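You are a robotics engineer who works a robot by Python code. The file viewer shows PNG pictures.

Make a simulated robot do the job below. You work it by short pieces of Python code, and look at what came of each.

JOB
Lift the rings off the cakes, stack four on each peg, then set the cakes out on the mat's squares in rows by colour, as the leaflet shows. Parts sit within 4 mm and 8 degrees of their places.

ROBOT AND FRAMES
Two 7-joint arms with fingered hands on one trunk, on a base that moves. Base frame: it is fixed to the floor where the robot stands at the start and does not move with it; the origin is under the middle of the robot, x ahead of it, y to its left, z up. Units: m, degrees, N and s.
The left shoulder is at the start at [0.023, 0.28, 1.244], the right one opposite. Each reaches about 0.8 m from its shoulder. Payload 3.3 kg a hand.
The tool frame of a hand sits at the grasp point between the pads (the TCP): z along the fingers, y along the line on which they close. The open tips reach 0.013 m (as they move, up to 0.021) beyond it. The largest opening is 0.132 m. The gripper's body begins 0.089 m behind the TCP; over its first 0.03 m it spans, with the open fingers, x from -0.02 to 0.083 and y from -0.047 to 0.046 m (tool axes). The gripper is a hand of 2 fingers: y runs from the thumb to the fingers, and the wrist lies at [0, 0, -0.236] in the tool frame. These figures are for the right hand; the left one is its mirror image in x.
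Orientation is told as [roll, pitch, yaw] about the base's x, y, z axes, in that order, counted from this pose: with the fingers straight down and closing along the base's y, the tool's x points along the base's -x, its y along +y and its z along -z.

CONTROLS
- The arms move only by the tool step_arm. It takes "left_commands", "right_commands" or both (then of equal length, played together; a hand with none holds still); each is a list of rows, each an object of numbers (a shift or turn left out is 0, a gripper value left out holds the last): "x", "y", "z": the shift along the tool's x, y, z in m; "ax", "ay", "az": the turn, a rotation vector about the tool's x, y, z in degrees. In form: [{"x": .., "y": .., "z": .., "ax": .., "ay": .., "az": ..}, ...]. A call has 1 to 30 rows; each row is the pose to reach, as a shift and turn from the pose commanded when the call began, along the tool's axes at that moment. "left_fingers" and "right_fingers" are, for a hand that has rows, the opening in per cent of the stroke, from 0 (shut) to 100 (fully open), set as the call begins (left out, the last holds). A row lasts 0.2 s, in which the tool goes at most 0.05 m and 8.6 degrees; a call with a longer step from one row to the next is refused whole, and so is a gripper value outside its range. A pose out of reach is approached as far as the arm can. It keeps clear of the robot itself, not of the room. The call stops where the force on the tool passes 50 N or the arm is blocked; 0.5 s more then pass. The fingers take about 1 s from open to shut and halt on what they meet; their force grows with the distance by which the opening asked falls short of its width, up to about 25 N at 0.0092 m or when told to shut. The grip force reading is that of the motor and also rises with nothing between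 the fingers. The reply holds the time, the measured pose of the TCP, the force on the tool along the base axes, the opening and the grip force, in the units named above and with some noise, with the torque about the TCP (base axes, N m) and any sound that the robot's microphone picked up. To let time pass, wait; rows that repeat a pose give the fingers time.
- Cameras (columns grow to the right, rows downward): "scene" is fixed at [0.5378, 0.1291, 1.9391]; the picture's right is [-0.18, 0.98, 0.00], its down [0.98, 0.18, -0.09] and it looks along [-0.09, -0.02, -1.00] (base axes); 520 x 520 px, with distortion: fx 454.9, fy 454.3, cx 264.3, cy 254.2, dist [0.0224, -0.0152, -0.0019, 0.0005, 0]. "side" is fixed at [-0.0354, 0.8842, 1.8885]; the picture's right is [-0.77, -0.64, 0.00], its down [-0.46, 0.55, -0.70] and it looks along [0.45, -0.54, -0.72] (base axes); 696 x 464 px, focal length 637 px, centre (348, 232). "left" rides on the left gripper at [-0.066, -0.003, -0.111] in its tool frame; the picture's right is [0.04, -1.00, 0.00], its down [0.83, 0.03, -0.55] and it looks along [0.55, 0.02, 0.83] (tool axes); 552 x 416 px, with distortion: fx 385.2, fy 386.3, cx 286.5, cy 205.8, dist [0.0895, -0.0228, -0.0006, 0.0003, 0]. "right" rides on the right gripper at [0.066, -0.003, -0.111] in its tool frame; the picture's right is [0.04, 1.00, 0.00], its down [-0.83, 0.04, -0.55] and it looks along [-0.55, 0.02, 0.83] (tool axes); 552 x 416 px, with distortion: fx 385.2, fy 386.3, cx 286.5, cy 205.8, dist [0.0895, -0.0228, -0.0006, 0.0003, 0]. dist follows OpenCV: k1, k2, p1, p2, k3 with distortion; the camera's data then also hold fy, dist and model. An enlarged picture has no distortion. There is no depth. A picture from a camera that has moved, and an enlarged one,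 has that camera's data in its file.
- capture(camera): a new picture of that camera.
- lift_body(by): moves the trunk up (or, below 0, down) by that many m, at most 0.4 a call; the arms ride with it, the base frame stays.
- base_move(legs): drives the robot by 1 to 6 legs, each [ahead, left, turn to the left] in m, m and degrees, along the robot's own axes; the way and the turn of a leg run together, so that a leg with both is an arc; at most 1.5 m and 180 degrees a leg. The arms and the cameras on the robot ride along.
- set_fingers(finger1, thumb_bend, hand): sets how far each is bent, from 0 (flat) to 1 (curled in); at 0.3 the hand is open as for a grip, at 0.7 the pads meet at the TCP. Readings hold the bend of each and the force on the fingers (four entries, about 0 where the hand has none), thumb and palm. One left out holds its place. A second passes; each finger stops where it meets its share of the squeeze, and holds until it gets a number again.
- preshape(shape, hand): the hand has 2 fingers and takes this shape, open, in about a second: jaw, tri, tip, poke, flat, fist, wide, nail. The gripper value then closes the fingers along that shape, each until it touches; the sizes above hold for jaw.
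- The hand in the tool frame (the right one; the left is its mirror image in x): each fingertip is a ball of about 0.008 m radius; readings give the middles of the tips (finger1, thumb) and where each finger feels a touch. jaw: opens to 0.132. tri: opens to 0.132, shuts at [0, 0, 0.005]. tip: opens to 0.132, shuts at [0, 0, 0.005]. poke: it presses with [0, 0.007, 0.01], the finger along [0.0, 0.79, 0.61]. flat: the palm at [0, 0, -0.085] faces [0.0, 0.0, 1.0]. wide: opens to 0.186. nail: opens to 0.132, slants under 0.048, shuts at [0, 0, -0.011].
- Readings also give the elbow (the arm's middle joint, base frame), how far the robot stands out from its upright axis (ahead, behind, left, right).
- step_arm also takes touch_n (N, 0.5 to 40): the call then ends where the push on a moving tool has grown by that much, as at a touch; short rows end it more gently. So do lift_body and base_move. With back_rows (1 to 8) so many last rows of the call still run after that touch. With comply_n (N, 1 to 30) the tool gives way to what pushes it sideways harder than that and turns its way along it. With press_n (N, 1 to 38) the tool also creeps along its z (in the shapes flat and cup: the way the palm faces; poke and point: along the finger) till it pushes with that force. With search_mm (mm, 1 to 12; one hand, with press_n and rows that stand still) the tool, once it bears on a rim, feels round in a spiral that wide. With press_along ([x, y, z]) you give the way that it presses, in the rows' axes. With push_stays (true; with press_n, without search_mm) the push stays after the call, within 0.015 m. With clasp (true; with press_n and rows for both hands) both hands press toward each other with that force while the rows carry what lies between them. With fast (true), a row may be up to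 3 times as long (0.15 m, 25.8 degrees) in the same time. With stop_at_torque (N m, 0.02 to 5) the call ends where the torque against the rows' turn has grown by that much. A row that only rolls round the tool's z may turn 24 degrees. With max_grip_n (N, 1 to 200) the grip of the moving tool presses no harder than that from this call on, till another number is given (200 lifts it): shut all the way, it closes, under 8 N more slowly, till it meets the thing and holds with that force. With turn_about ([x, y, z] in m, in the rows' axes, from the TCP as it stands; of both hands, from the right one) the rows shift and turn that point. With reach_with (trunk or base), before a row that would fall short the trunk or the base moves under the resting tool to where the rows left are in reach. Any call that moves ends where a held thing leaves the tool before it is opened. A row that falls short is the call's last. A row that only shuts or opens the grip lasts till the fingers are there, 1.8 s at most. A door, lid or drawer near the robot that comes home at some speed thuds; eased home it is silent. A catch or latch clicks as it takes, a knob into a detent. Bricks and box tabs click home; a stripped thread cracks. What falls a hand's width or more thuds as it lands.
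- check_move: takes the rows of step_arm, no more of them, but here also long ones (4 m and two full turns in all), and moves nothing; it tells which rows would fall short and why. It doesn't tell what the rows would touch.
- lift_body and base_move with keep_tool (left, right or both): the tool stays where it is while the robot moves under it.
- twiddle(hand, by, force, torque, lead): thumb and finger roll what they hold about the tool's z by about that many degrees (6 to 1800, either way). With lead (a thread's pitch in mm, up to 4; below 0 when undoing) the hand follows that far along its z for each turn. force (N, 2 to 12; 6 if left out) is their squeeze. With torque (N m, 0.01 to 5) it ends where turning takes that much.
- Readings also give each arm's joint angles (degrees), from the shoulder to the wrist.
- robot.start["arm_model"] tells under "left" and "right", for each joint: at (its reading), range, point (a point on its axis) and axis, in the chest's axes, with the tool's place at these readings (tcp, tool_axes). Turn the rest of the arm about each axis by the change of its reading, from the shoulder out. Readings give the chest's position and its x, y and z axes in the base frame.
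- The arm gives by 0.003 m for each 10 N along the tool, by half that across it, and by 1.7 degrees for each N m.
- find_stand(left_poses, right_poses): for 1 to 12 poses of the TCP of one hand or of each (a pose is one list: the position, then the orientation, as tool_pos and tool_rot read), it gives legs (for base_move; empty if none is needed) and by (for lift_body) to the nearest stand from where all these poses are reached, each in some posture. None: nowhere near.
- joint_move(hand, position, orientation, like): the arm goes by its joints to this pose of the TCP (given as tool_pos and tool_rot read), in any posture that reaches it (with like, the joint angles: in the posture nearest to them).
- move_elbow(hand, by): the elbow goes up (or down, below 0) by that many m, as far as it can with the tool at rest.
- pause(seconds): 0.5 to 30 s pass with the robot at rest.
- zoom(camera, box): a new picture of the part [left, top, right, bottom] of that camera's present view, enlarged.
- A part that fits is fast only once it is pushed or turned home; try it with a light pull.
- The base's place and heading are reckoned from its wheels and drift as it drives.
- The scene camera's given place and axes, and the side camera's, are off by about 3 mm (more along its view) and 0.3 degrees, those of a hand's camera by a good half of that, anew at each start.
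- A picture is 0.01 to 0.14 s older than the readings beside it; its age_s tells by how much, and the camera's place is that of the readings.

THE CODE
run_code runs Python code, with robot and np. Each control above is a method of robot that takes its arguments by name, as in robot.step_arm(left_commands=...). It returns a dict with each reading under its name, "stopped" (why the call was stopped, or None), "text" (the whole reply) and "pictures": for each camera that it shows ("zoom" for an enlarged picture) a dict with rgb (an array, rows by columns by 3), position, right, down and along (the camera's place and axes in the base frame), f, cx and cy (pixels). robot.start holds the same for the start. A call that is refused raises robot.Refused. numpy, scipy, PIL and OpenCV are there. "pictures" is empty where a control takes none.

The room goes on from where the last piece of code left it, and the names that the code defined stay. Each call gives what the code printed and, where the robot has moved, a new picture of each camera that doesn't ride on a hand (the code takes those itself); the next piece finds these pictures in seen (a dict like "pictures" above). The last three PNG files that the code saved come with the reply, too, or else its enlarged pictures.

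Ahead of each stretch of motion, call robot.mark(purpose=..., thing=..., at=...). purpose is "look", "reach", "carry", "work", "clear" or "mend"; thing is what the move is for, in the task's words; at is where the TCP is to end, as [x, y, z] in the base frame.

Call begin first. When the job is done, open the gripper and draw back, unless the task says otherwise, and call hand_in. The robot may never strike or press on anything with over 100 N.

Request:
begin()

```text
The code runs in /workdir/runs/start0.
time_s: 0.0
left_tool_pos: [0.3532, 0.39, 0.9942]
left_tool_rot: [0.0, 0.0, 0.0]
left_contact_force: [0.7, -0.1, -0.4]
left_ft_torque: [-0.01, 0.0, -0.02]
left_finger_gap: 0.1316
left_gripper_force: 0.1
left_shape: jaw
left_bend: [0.3, 0.3]
left_finger forces: [0.1, 0.0, 0.1, 0.0, 0.0, 0.0]
left_fingertips: [[0.0, 0.074, 0.0048], [-0.0001, -0.0751, 0.0045]]
left_joint angles: [-38.0, 137.4, 23.7, 114.2, -52.4, 21.8, -122.4]
left_elbow: [0.1833, 0.4676, 1.3992]
right_tool_pos: [0.2839, -0.0052, 1.0518]
right_tool_rot: [0.0, 0.1, 0.0]
right_contact_force: [0.7, -0.1, 0.0]
right_ft_torque: [0.01, 0.0, 0.03]
right_finger_gap: 0.1319
right_gripper_force: 0.1
right_shape: jaw
right_bend: [0.3, 0.3]
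right_finger forces: [0.0, 0.0, 0.0, 0.0, 0.0, 0.0]
right_fingertips: [[-0.0001, 0.0738, 0.0053], [-0.0001, -0.0736, 0.0048]]
right_joint angles: [128.4, -7.9, -103.4, 103.2, -62.2, 31.7, 114.6]
right_elbow: [0.2506, -0.2126, 1.4126]
trunk travel left (down, up): [-0.525, 0.236]
robot x, y, heading: [-0.0017, 0.0026, 0.1]
stands out: [0.444, 0.281, 0.548, 0.337]
chest position: [0.0072, 0.0021, 1.2436]
chest axes: [[0.9998, 0.0, -0.0179], [0.0, 1.0, -0.0018], [0.0179, 0.0018, 0.9998]]
at 0 s; pictures: scene, side
```

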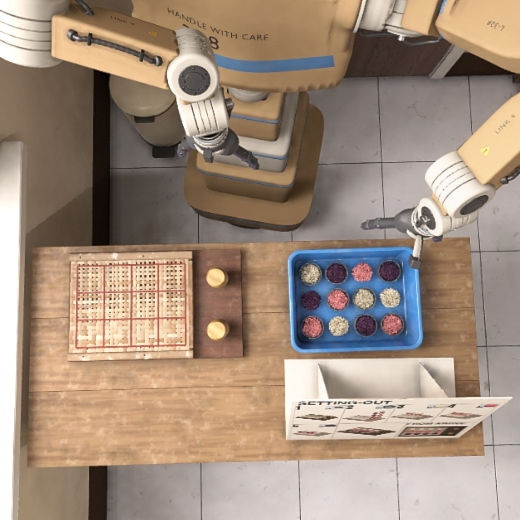

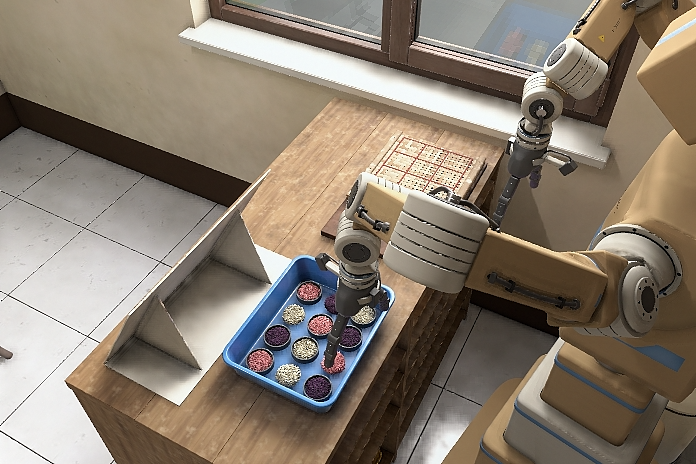

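```python
from PIL import Image
import cv2
print(robot.start.keys())
def Z(cam,box,name):
    r=robot.zoom(camera=cam,box=box); p=r['pictures']['zoom']
    Image.fromarray(p['rgb']).save(name); return p
a=Z('scene',[280,380,520,450],'a.png')
b=Z('scene',[280,235,435,365],'b.png')
c=Z('scene',[60,235,255,370],'c.png')
print({k:(v if k!='rgb' else v.shape) for k,v in b.items()})
print(robot.start['arm_model'])
```

```text
dict_keys(['stopped', 'text', 'time_s', 'left_tool_pos', 'left_tool_rot', 'left_contact_force', 'left_ft_torque', 'left_finger_gap', 'left_gripper_force', 'left_shape', 'left_bend', 'left_finger forces', 'left_fingertips', 'left_joint angles', 'left_elbow', 'right_tool_pos', 'right_tool_rot', 'right_contact_force', 'right_ft_torque', 'right_finger_gap', 'right_gripper_force', 'right_shape', 'right_bend', 'right_finger forces', 'right_fingertips', 'right_joint angles', 'right_elbow', 'trunk travel left (down, up)', 'robot x, y, heading', 'stands out', 'chest position', 'chest axes', 'pictures', 'arm_model'])
{'position': array([0.5378, 0.1291, 1.9391]), 'right': array([-0.1847,  0.9828,  0.    ]), 'down': array([ 0.9784,  0.1839, -0.0947]), 'along': array([-0.093 , -0.0175, -0.9955]), 'f': 1531.0, 'cx': -52.7, 'cy': 105.5, 'age_s': 0.108, 'rgb': (520, 520, 3)}
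{'left': {'at': [-38.05, 137.35, 23.7, 114.21, -52.39, 21.78, -122.39], 'range': [[-66.0, 170.0], [-23.0, 147.0], [-147.0, 147.0], [2.0, 144.0], [-84.0, 84.0], [-115.0, 115.0], [-172.0, 172.0]], 'point': [[0.0159, 0.2119, 0.0013], [0.0159, 0.2779, 0.0014], [0.0553, 0.337, 0.0523], [0.1725, 0.4665, 0.1611], [0.3186, 0.3724, 0.0621], [0.3421, 0.3866, -0.0032], [0.3432, 0.3868, -0.0582]], 'axis': [[0.0, -1.0, -0.0018], [0.7895, 0.0012, -0.6137], [-0.4514, -0.6764, -0.582], [-0.0633, 0.6749, -0.7352], [-0.7767, -0.496, -0.3884], [-0.5351, 0.8447, -0.0086], [-0.0204, -0.0028, 0.9998]], 'slides': [False, False, False, False, False, False, False], 'tcp': [0.3469, 0.3873, -0.2395], 'tool_axes': [[-0.9998, 0.0006, -0.0204], [0.0006, 1.0, 0.0028], [0.0204, 0.0028, -0.9998]]}, 'right': {'at': [128.43, -7.91, -103.35, 103.24, -62.22, 31.7, 114.64], 'range': [[-66.0, 170.0], [-23.0, 147.0], [-147.0, 147.0], [2.0, 144.0], [-84.0, 84.0], [-115.0, 115.0], [-172.0, 172.0]], 'point': [[0.0159, -0.2165, 0.0005], [0.0159, -0.2825, 0.0004], [0.0835, -0.2706, 0.0544], [0.2424, -0.2155, 0.1731], [0.2365, -0.0258, 0.1098], [0.2715, -0.0101, 0.0503], [0.2726, -0.0099, -0.0046]], 'axis': [[0.0, -1.0, -0.0018], [0.6241, 0.0015, -0.7813], [0.7739, 0.1365, 0.6185], [-0.6321, 0.2273, 0.7408], [0.7623, 0.3537, 0.542], [-0.4174, 0.9087, -0.0059], [0.0202, 0.0028, -0.9998]], 'slides': [False, False, False, False, False, False, False], 'tcp': [0.2762, -0.0094, -0.186], 'tool_axes': [[-0.9998, -0.0006, -0.0202], [-0.0006, 1.0, 0.0028], [0.0202, 0.0028, -0.9998]]}}
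at 0 s; pictures: a.png, b.png, c.png
```

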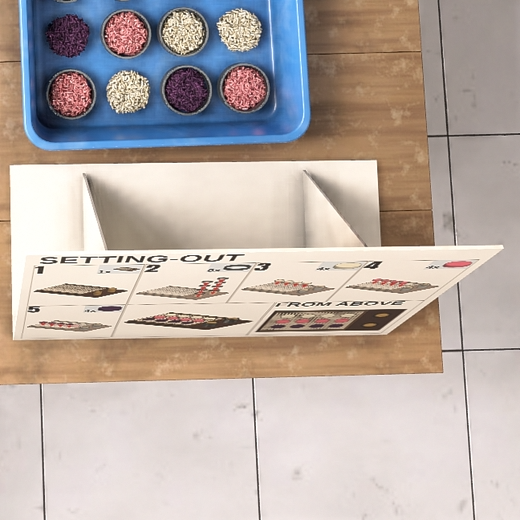

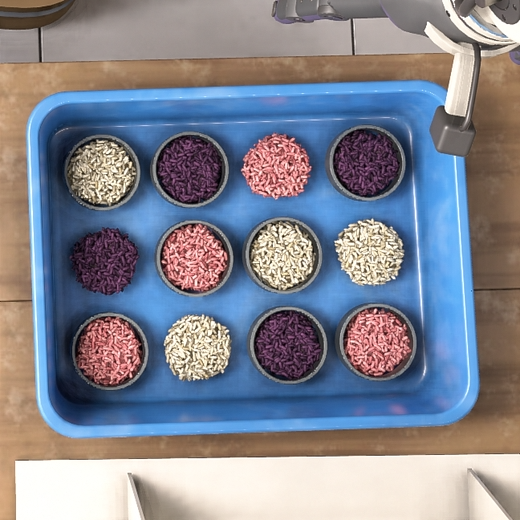

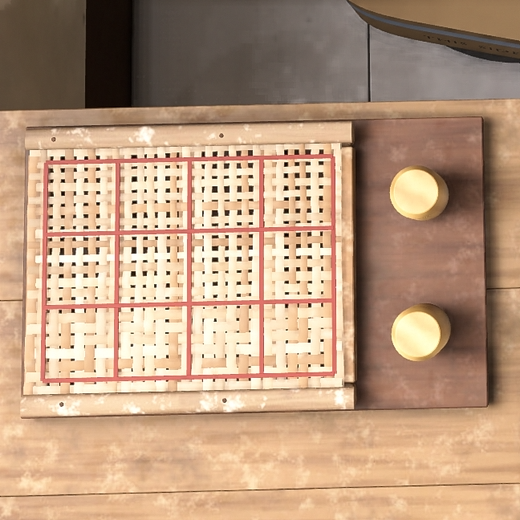

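```python
a=Z('scene',[283,380,370,467],'a.png')
b=Z('scene',[355,375,442,462],'b.png')
c=Z('scene',[395,365,515,485],'c.png')
```

```text
at 0 s; pictures: a.png, b.png, c.png
```

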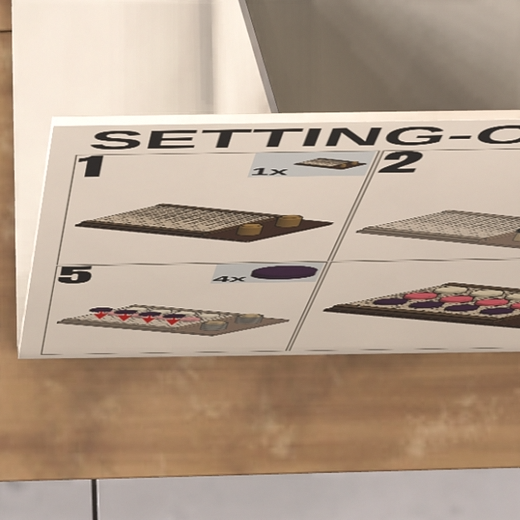

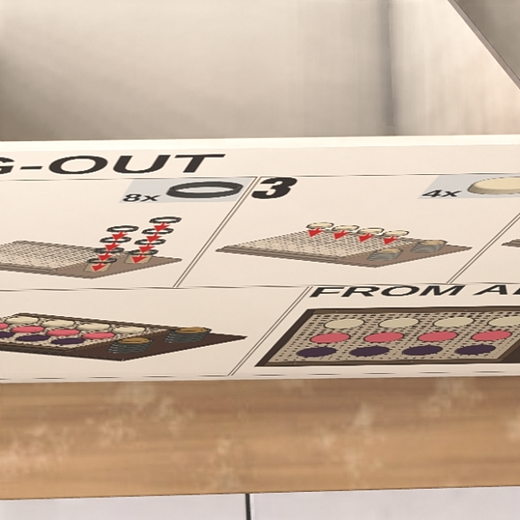

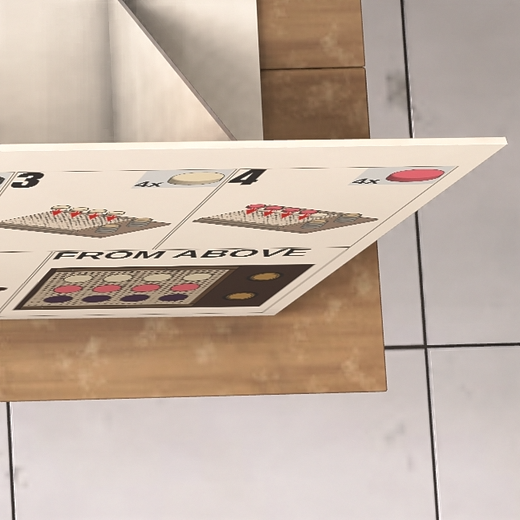

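```python
def ray(p,u,v):
    d=p['along']+p['right']*(u-p['cx'])/p['f']+p['down']*(v-p['cy'])/p['f']
    return d/np.linalg.norm(d)
def proj(p,X):
    X=np.asarray(X,float)-p['position']
    z=X@p['along']
    return np.stack([p['cx']+p['f']*(X@p['right'])/z,p['cy']+p['f']*(X@p['down'])/z],-1)
def atz(p,u,v,z):
    d=ray(p,u,v); return p['position']+d*(z-p['position'][2])/d[2]
L=[a,b,c]
# corners directions
cs=[ray(a,52,124),ray(c,507,146),ray(c,275,315),ray(a,18,358)]
pts=lambda p: np.float32([proj(p,p['position']+d) for d in cs])
W,H=1400,800
dst=np.float32([[0,0],[W,0],[W,H],[0,H]])
out=np.zeros((H,W,3),np.uint8)
for p in [c,b,a]:
    M=cv2.getPerspectiveTransform(pts(p),dst)
    w=cv2.warpPerspective(p['rgb'],M,(W,H),flags=cv2.INTER_CUBIC)
    m=cv2.warpPerspective(np.ones((520,520),np.uint8),M,(W,H),flags=cv2.INTER_NEAREST)
    m=cv2.erode(m,np.ones((7,7),np.uint8))>0
    out[m]=w[m]
Image.fromarray(out).save('leaf.png')
s1=Z('side',[215,245,405,420],'b.png')
s2=Z('side',[310,120,500,260],'c.png')
```

```text
at 0 s; pictures: leaf.png, b.png, c.png
```

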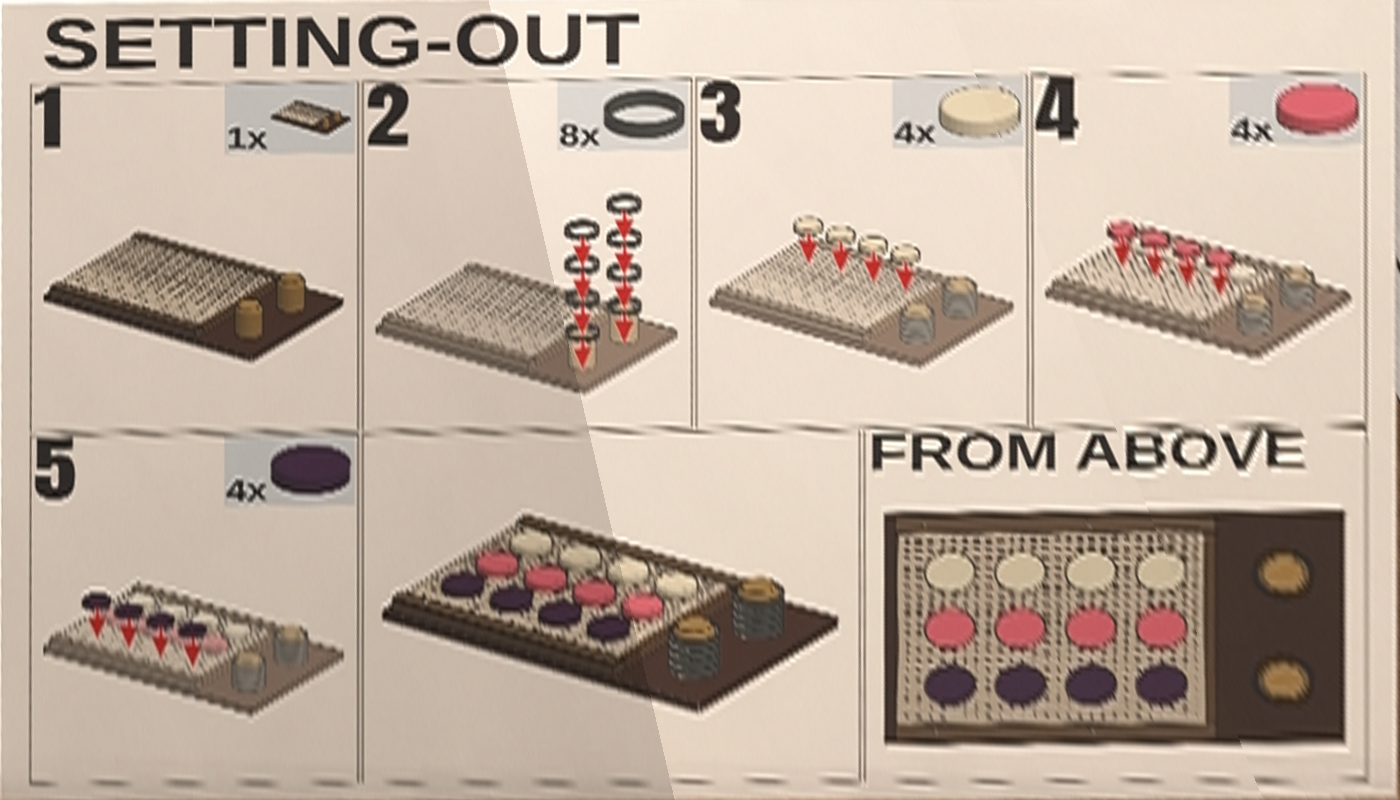

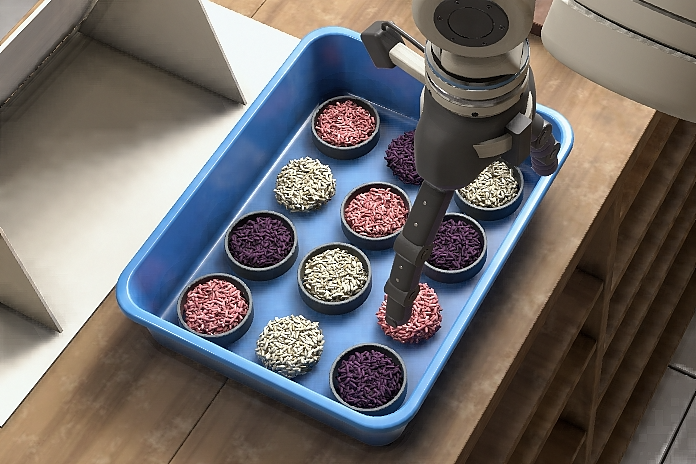

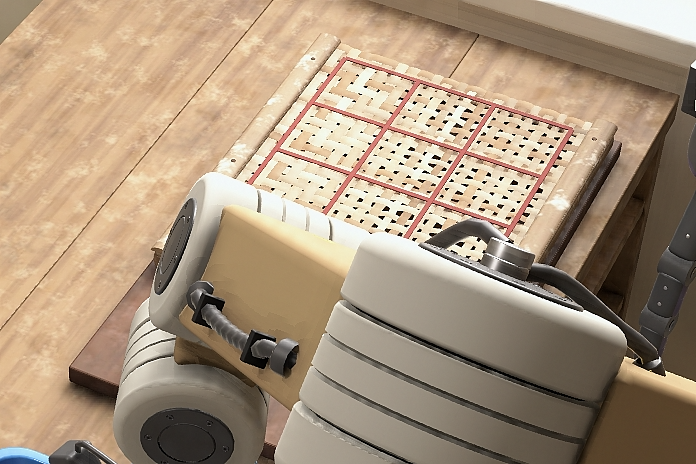

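```python
def tri(obs):
    A=np.zeros((3,3));B=np.zeros(3)
    for p,u,v in obs:
        d=ray(p,u,v);M=np.eye(3)-np.outer(d,d);A+=M;B+=M@p['position']
    X=np.linalg.solve(A,B)
    return X,[np.round(proj(p,X)-[u,v],1) for p,u,v in obs]
def Z2(cam,box,name,k=2):
    r=robot.zoom(camera=cam,box=box); p=r['pictures']['zoom']
    im=cv2.resize(p['rgb'],None,fx=k,fy=k,interpolation=cv2.INTER_CUBIC)
    Image.fromarray(im).save(name); return p
A1=Z2('scene',[330,275,417,362],'a.png')
A2=Z2('side',[235,325,351,402],'b.png')
A3=Z2('scene',[170,255,257,342],'c.png')
print(A1['rgb'].shape,A2['rgb'].shape)
```

```text
(520, 520, 3) (464, 696, 3)
at 0 s; pictures: a.png, b.png, c.png
```

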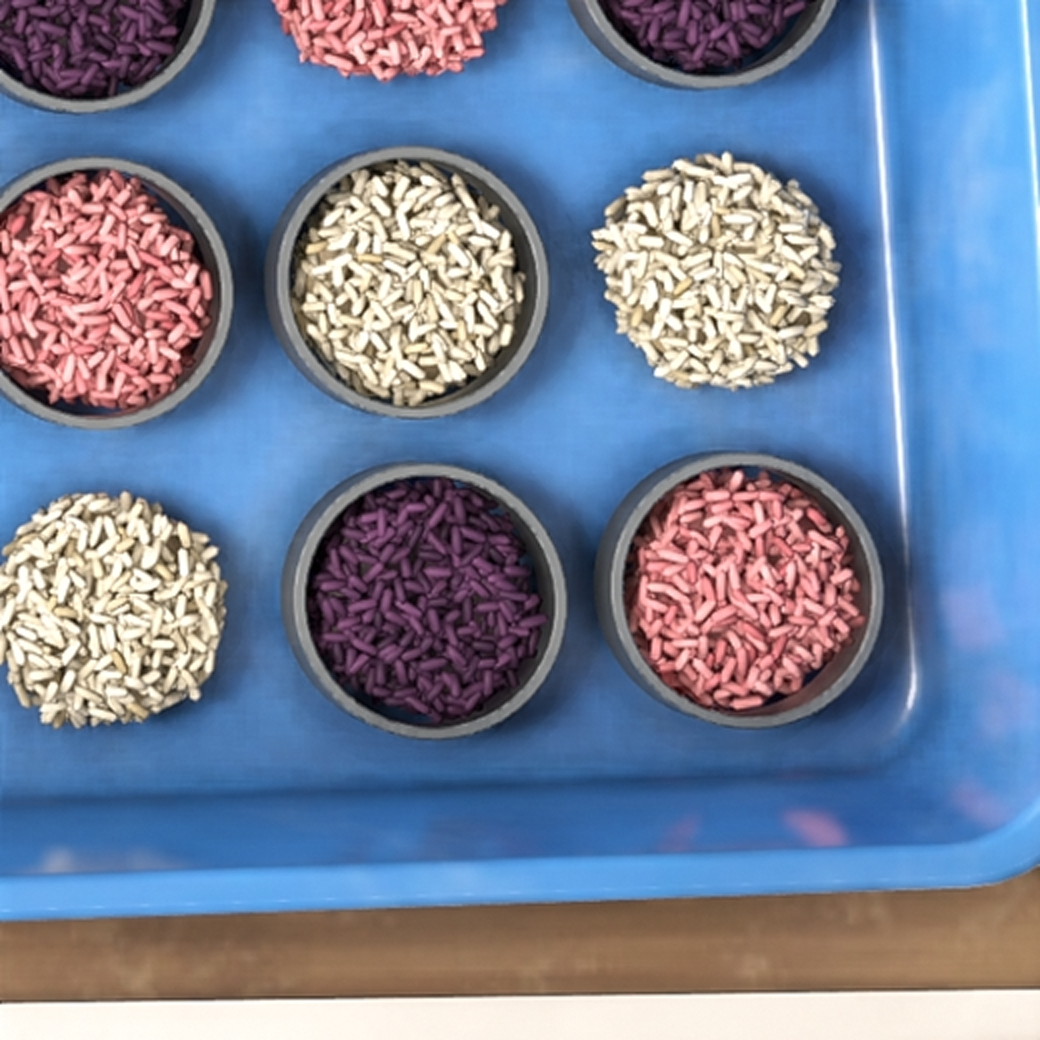

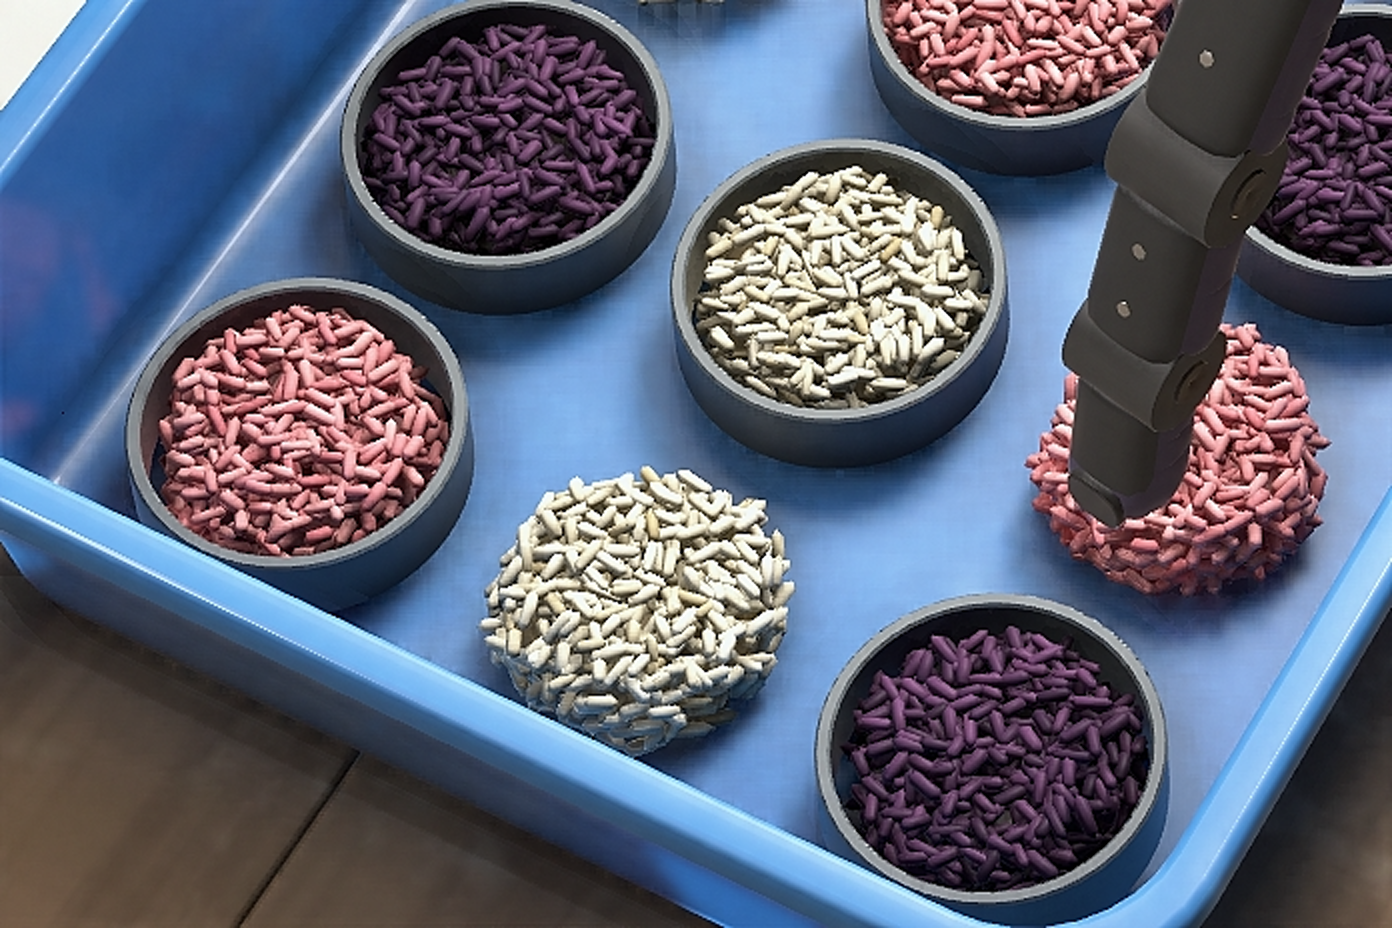

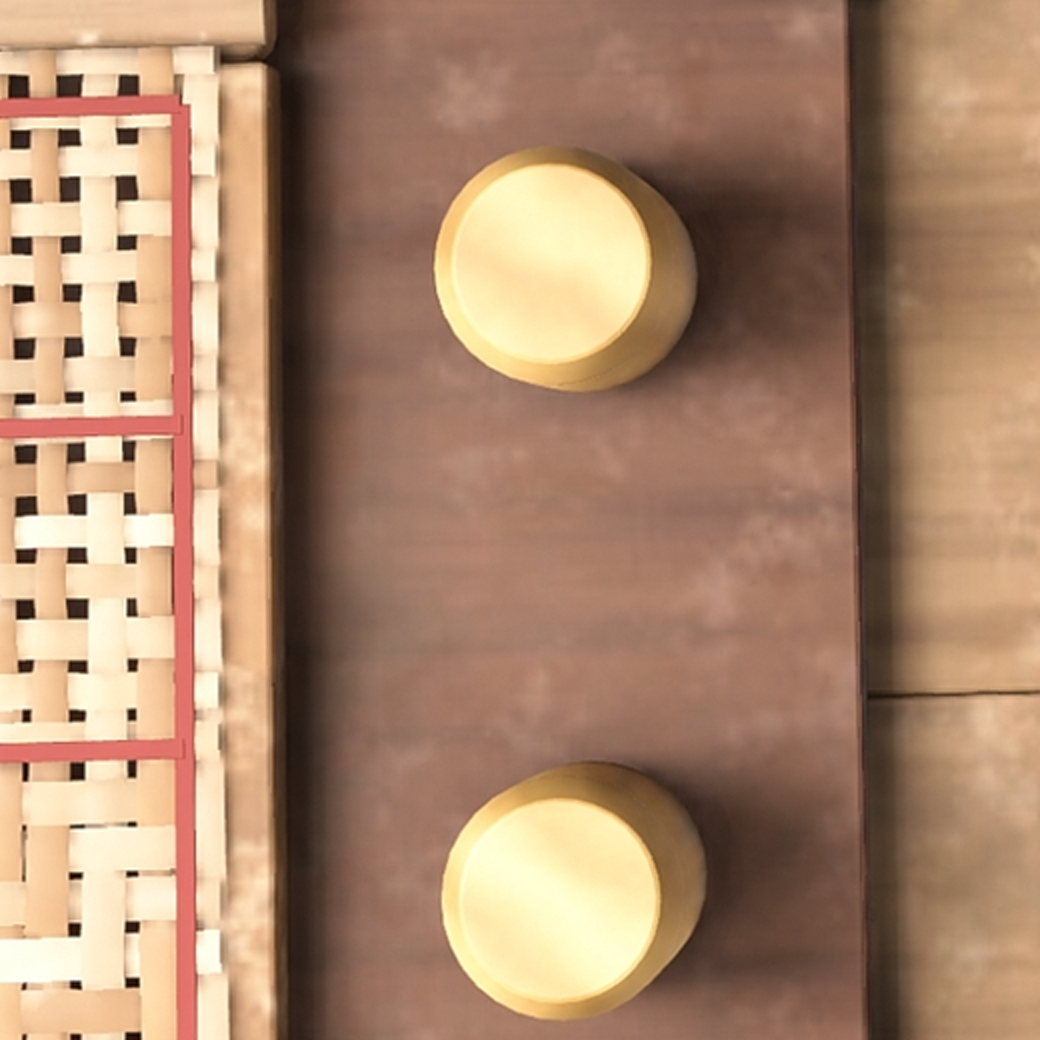

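```python
h=lambda u,v,k=2:((u+.5)/k-.5,(v+.5)/k-.5)
for s,t in [((413,282),(838,280)),((430.5,599.5),(506,132)),((747,588.5),(296,422))]:
    print(tri([(A1,*h(*s)),(A2,*h(*t))]))
# mat corners: c zoom earlier
C=Z('scene',[60,235,255,370],'c.png')
print(tri([(C,47,161),(s2,571,129)]),tri([(C,43,380),(s2,346,59)]),tri([(C,118,303),(s2,387,127)]))
hl=robot.capture(camera='left')['pictures']['left'];hr=robot.capture(camera='right')['pictures']['right']
Image.fromarray(hl['rgb']).save('a.png');Image.fromarray(hr['rgb']).save('b.png')
print({k:v for k,v in hl.items() if k!='rgb'})
print({k:v for k,v in hr.items() if k!='rgb'})
```

```text
(array([0.49658474, 0.37522483, 0.8033694 ]), [array([2.6, 5. ]), array([6.6, 0.4])])
(array([0.56036092, 0.38944647, 0.80370167]), [array([2.7, 5. ]), array([6.4, 0.6])])
(array([0.54623622, 0.45345915, 0.80418554]), [array([3.1, 5.6]), array([7.4, 0.7])])
(array([ 0.54691846, -0.33413817,  0.82249009]), [array([0.8, 1.6]), array([ 2. , -0.3])]) (array([ 0.74067926, -0.29528318,  0.82000983]), [array([0.1, 0.4]), array([ 0.3, -0. ])]) (array([ 0.66087986, -0.24206692,  0.82285578]), [array([0.5, 1.1]), array([ 1.3, -0.1])])
{'position': array([0.4172, 0.3899, 1.1042]), 'right': array([-4.190e-02, -9.991e-01, -1.000e-04]), 'down': array([-0.8325,  0.0349,  0.553 ]), 'along': array([-0.5525,  0.0233, -0.8331]), 'f': 385.2, 'cx': 286.5, 'cy': 205.8, 'fy': 386.3, 'dist': array([ 0.0895, -0.0228, -0.0006,  0.0003,  0.    ]), 'model': 'radial', 'age_s': 0.107}
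{'position': array([ 0.216 , -0.0085,  1.162 ]), 'right': array([-0.0422,  0.9991, -0.0012]), 'down': array([0.8327, 0.0359, 0.5525]), 'along': array([ 0.552 ,  0.0223, -0.8336]), 'f': 385.2, 'cx': 286.5, 'cy': 205.8, 'fy': 386.3, 'dist': array([ 0.0895, -0.0228, -0.0006,  0.0003,  0.    ]), 'model': 'radial', 'age_s': 0.108}
at 0 s; pictures: c.png, a.png, b.png
```

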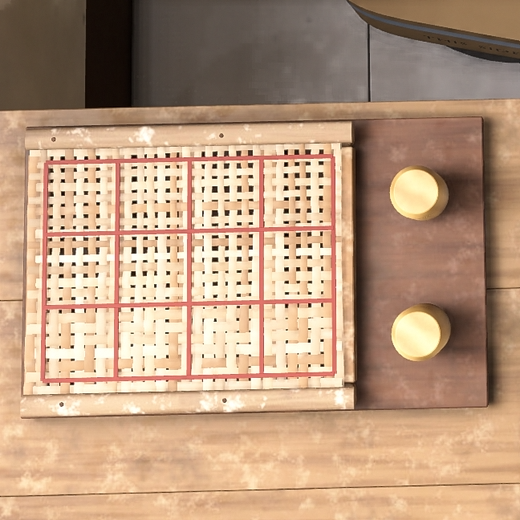

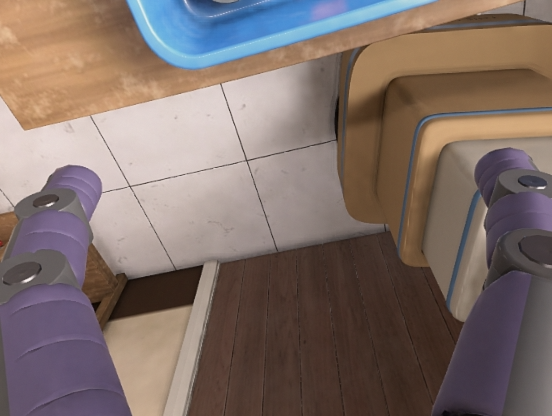

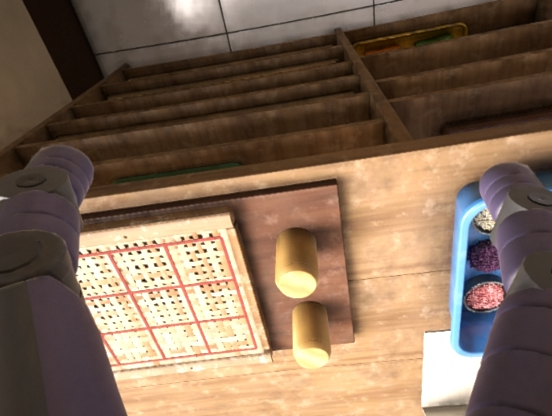

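```python
R1=Z2('right',[200,165,400,385],'a.png')
R2=Z2('right',[70,200,290,380],'b.png')
R3=Z2('right',[420,160,540,370],'c.png')
print(R1['rgb'].shape,R2['rgb'].shape,R3['rgb'].shape)
```

```text
(417, 552, 3) (417, 552, 3) (417, 552, 3)
at 0 s; pictures: a.png, b.png, c.png
```

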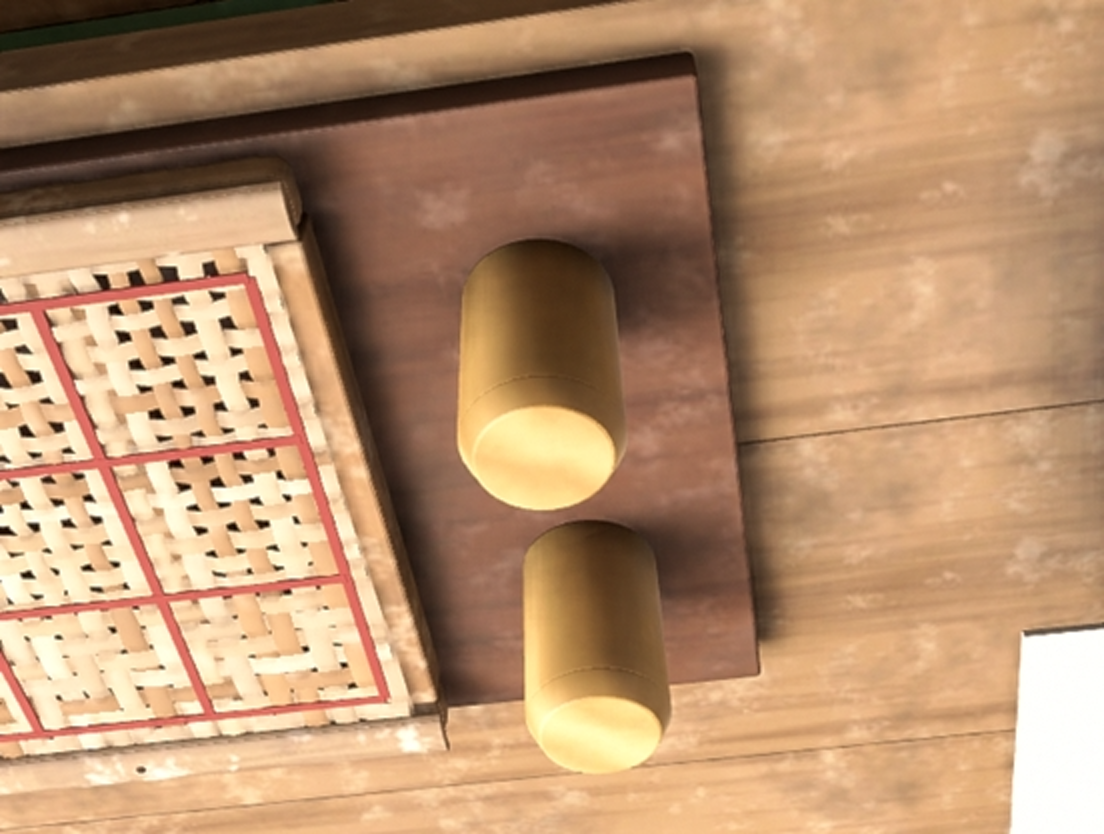

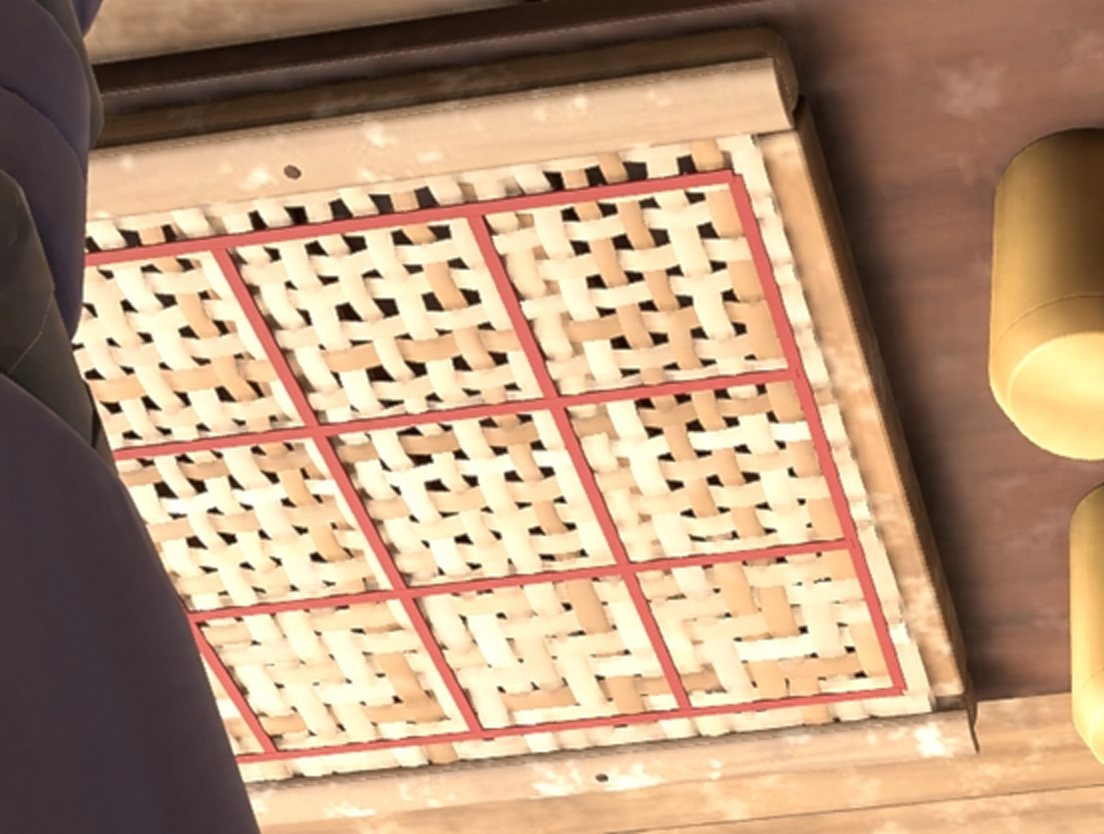

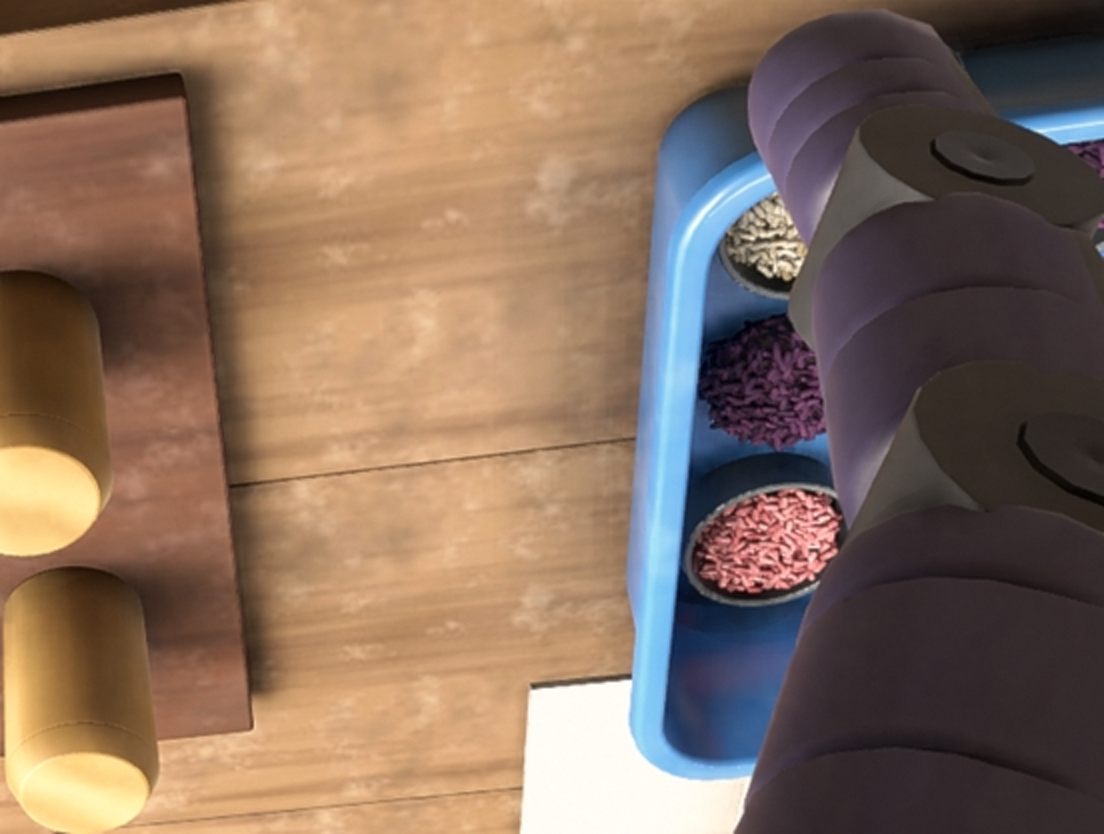

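```python
F1=Z2('scene',[0,0,270,270],'a.png')
F2=Z2('scene',[250,0,520,270],'b.png')
F3=Z2('side',[330,90,696,464],'c.png')
```

```text
at 0 s; pictures: a.png, b.png, c.png
```

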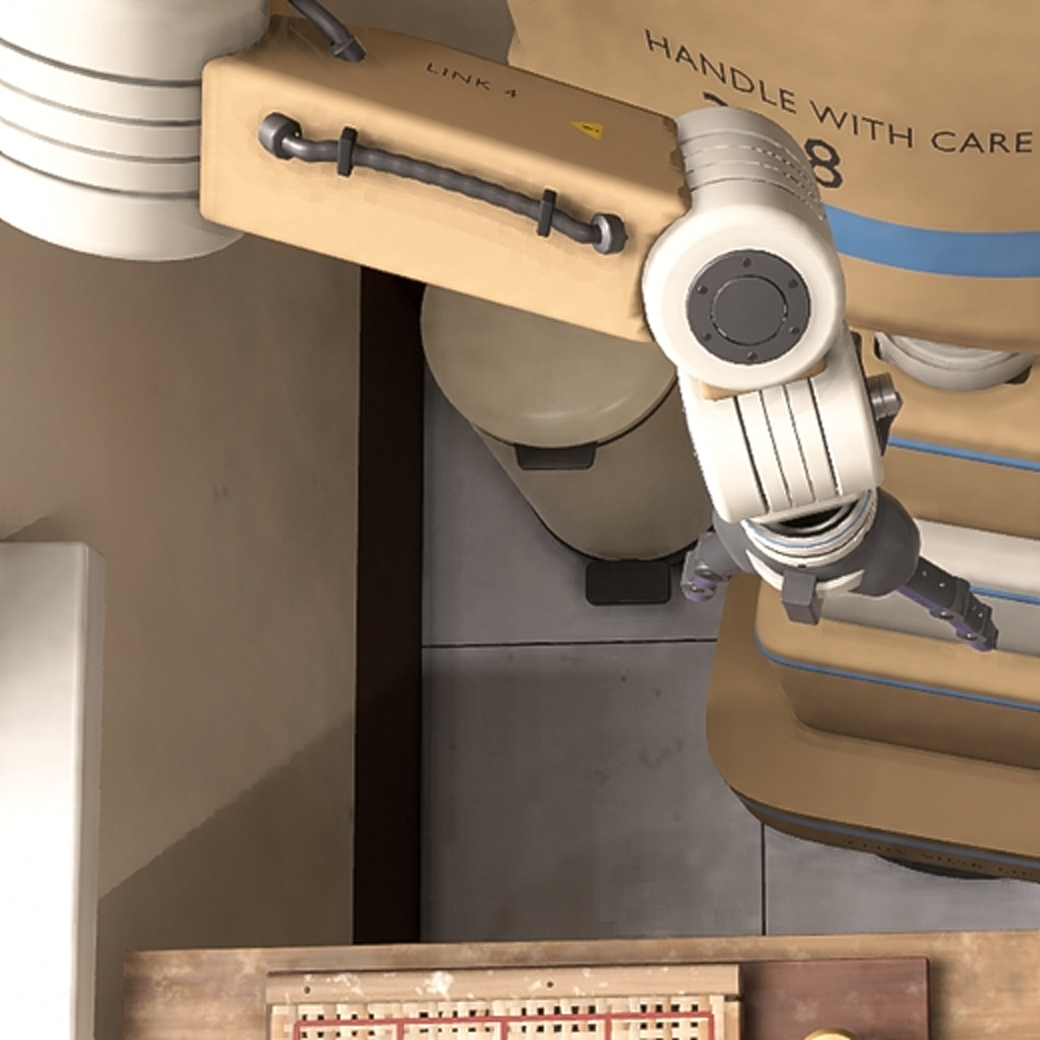

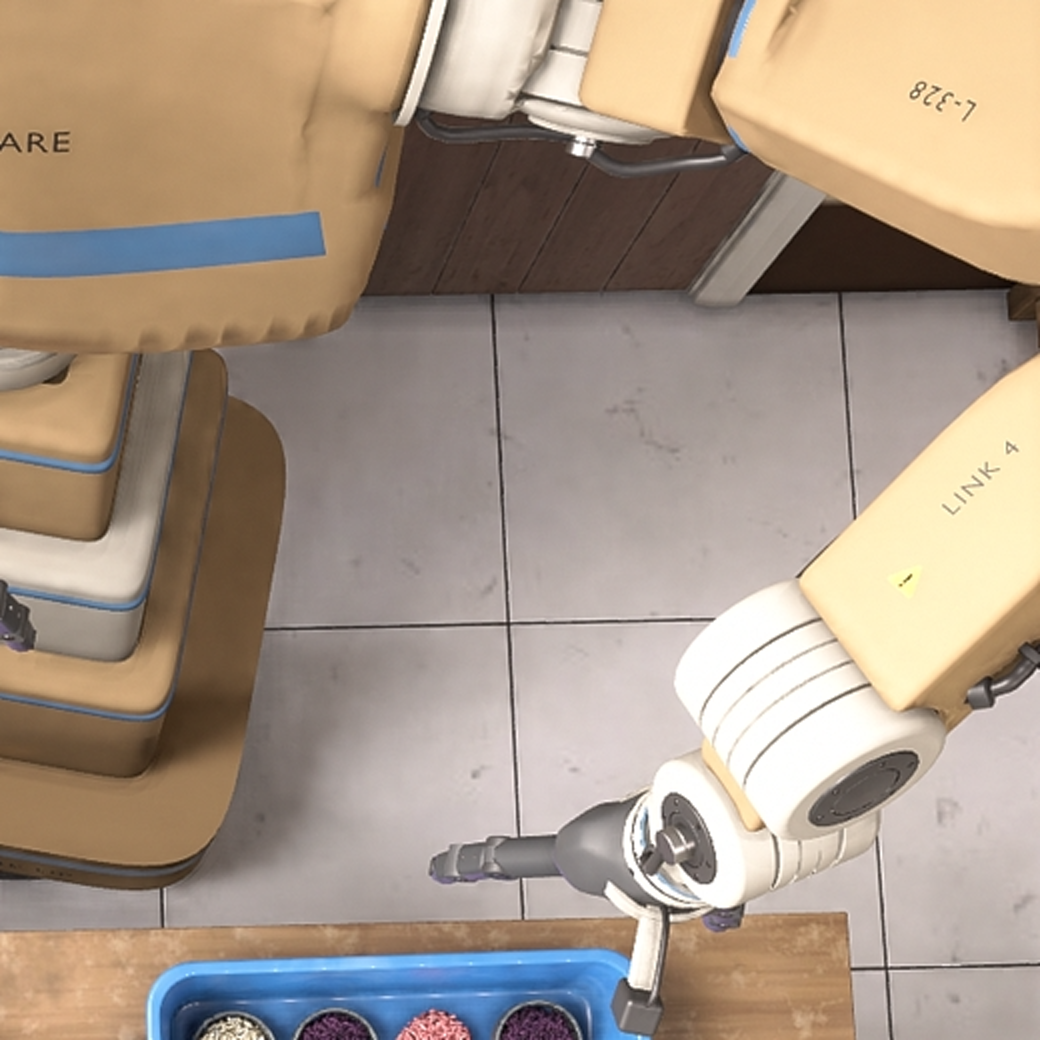

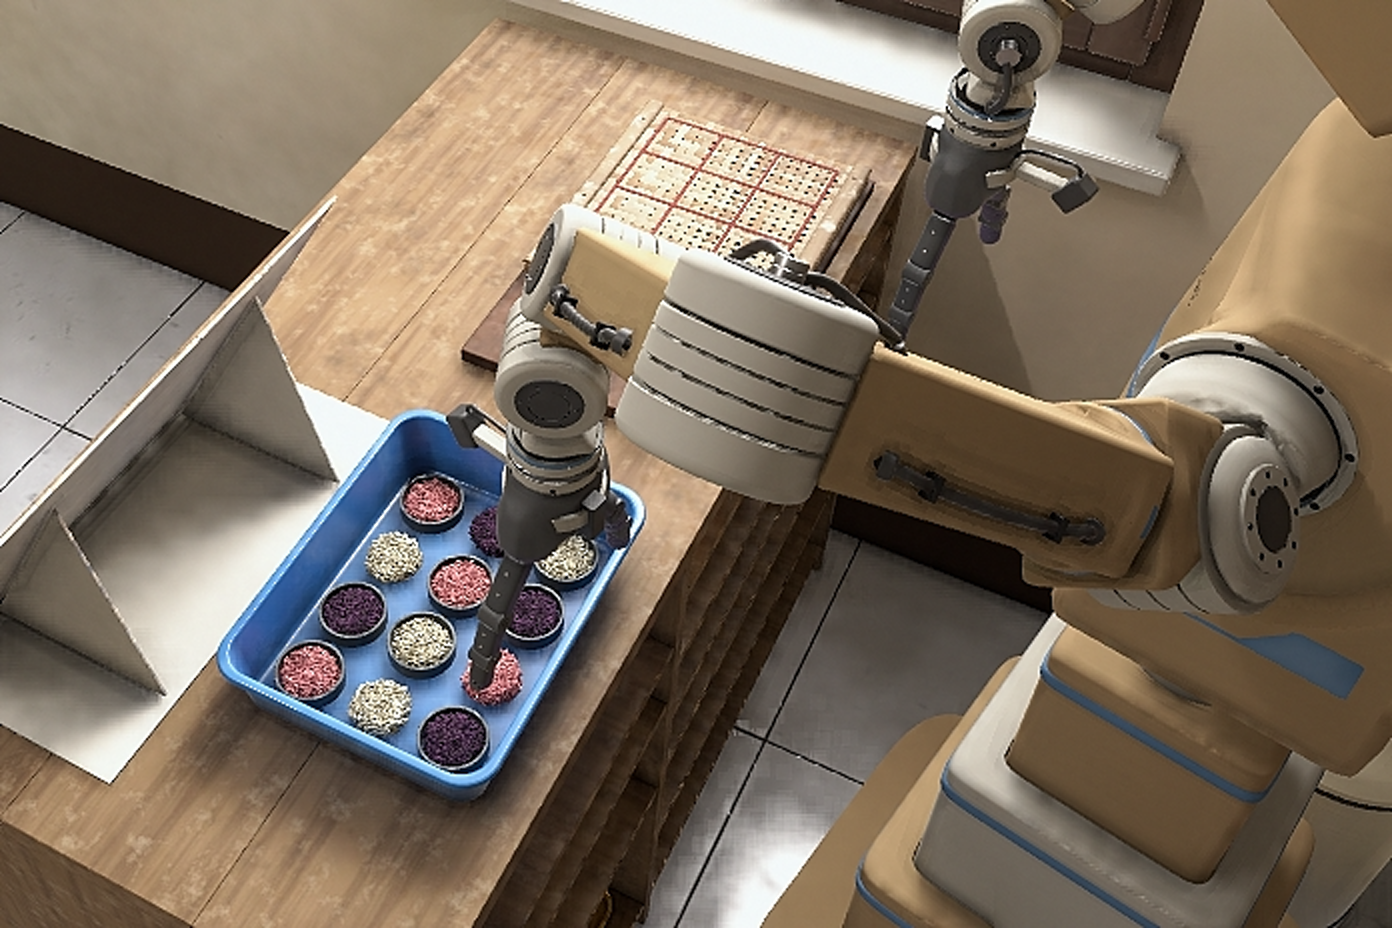

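```python
from scipy.optimize import least_squares
from scipy.spatial.transform import Rotation as Rot
from scipy import ndimage as ndi
def redmask(rgb):
    r,g,b=[rgb[...,i].astype(float) for i in range(3)]
    return (r>150)&(r-g>70)&(abs(g-b)<22)
def fitgrid(p,init):
    # init: list of ((i,j),(u,v)); i row line 0..3 (near->far), j col line 0..4 (right->left)
    src=np.float32([q[1] for q in init]);dst=np.float32([q[0] for q in init])
    H,_=cv2.findHomography(src,dst)
    v,u=np.nonzero(redmask(p['rgb']));P=np.stack([u,v,np.ones_like(u)],1).astype(float)
    def mp(H):
        q=P@H.T;return q[:,:2]/q[:,2:]
    for it in range(4):
        g=mp(H);d=g-np.round(g);ins=(g[:,0]>-.1)&(g[:,0]<3.1)&(g[:,1]>-.1)&(g[:,1]<4.1)
        m0=ins&(abs(d[:,0])<.07)&(abs(d[:,1])>.1);m1=ins&(abs(d[:,1])<.07)&(abs(d[:,0])>.1)
        t=np.round(g)
        def f(x):
            gg=mp(np.append(x,1).reshape(3,3));return np.r_[(gg-t)[m0,0],(gg-t)[m1,1]]
        H=np.append(least_squares(f,(H/H[2,2]).ravel()[:8],x_scale='jac').x,1).reshape(3,3)
    Hi=np.linalg.inv(H)
    def at(i,j):
        q=Hi@[i,j,1];return q[:2]/q[2]
    return at
CS=Z('scene',[65,245,200,365],'a.png')
def conv(p,q,u,v): return proj(q,p['position']+ray(p,u,v))
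gS=fitgrid(CS,[((0,0),conv(C,CS,47,161)),((3,0),conv(C,CS,43,380)),((0,4),conv(C,CS,333,155)),((3,4),conv(C,CS,335,374))])
gR=fitgrid(R2,[((0,4),h(733,177)),((3,4),h(899,692)),((0,2),h(221,245)),((3,1),h(271,755)),((1,3),h(555,402))])
gD=fitgrid(s2,[((0,0),(571,129)),((3,0),(346,59)),((2,1),(387,127)),((3,2),(279,151)),((1,2),(435,200))])
for ij in [(0,2),(0,4),(3,4),(3,1),(2,2)]:
    print(ij,tri([(CS,*gS(*ij)),(R2,*gR(*ij))]))
for ij in [(0,0),(3,0),(3,2),(1,1),(2,2)]:
    print(ij,tri([(CS,*gS(*ij)),(s2,*gD(*ij))]),tri([(R2,*gR(*ij)),(s2,*gD(*ij))]))
print('pegs',tri([(A3,*h(552,262)),(R1,*h(543,458))]),tri([(A3,*h(558,900)),(R1,*h(600,734))]))
print('board corner',tri([(C,483,117.5),(R1,*h(696,76))]),tri([(C,487,405.5),(R1,*h(759,674))]))
B0=Z('scene',[280,235,435,365],'b.png')
print('ring',tri([(B0,109,351),(R3,*h(773,544)),(s1,346,123)]),tri([(B0,109,351),(R3,*h(773,544))]))
```

```text
(0, 2) (array([ 0.52045947, -0.20669325,  0.81302508]), [array([4.3, 2.2]), array([-6.5, -0.5])])
(0, 4) (array([ 0.49222247, -0.07567027,  0.81495643]), [array([5.4, 1.2]), array([-7.4,  0.5])])
(3, 4) (array([ 0.68629633, -0.03469504,  0.8164957 ]), [array([4.9, 0.6]), array([-5.1,  0.6])])
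(3, 1) (array([ 0.72869727, -0.23005233,  0.81504747]), [array([4.1, 1.7]), array([-4.6,  0.1])])
(2, 2) (array([ 0.6499279 , -0.17861174,  0.81491266]), [array([4.5, 1.7]), array([-5.4,  0.1])])
(0, 0) (array([ 0.54794779, -0.33609732,  0.82080395]), [array([0.7, 1.5]), array([ 1.3, -0.2])]) (array([ 0.54945415, -0.33709253,  0.81493651]), [array([-6. ,  4.6]), array([-0.7,  4.2])])
(3, 0) (array([ 0.74132859, -0.29496262,  0.82168397]), [array([0.4, 1. ]), array([ 0.7, -0. ])]) (array([ 0.74177113, -0.29371384,  0.81814697]), [array([-4.6,  4.1]), array([-0.9,  3.9])])
(3, 2) (array([ 0.71400209, -0.16548831,  0.82185813]), [array([0.6, 1.4]), array([ 1.1, -0. ])]) (array([ 0.71311632, -0.16281622,  0.81961573]), [array([-3.7,  4.8]), array([-0.2,  4.3])])
(1, 1) (array([ 0.59882416, -0.25757221,  0.82117529]), [array([0.7, 1.5]), array([ 1.3, -0.1])]) (array([ 0.59855615, -0.25555927,  0.81802632]), [array([-4.8,  5. ]), array([-0.3,  4.4])])
(2, 2) (array([ 0.64963153, -0.17915842,  0.82154292]), [array([0.7, 1.5]), array([ 1.3, -0.1])]) (array([ 0.64859131, -0.17624491,  0.81944031]), [array([-3.9,  5.1]), array([-0. ,  4.5])])
pegs (array([0.51093914, 0.01196539, 0.8670571 ]), [array([8. , 0.2]), array([-5.7,  0.9])]) (array([0.63279014, 0.03733333, 0.86701851]), [array([8.2, 0.1]), array([-4.9,  0.8])])
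board corner (array([0.42870603, 0.05246643, 0.79716322]), [array([ 3.2, -0.4]), array([-5.4,  1.4])]) (array([0.69053031, 0.10671966, 0.79798363]), [array([ 3.3, -0.3]), array([-3.9,  0.7])])
ring (array([0.58709092, 0.2620776 , 0.80270085]), [array([3.9, 0. ]), array([-4.9,  4.4]), array([2.3, 2.5])]) (array([0.58599071, 0.26220767, 0.8011794 ]), [array([ 4.1, -1.6]), array([-5.2,  1.5])])
at 0 s; pictures: a.png, b.png
```

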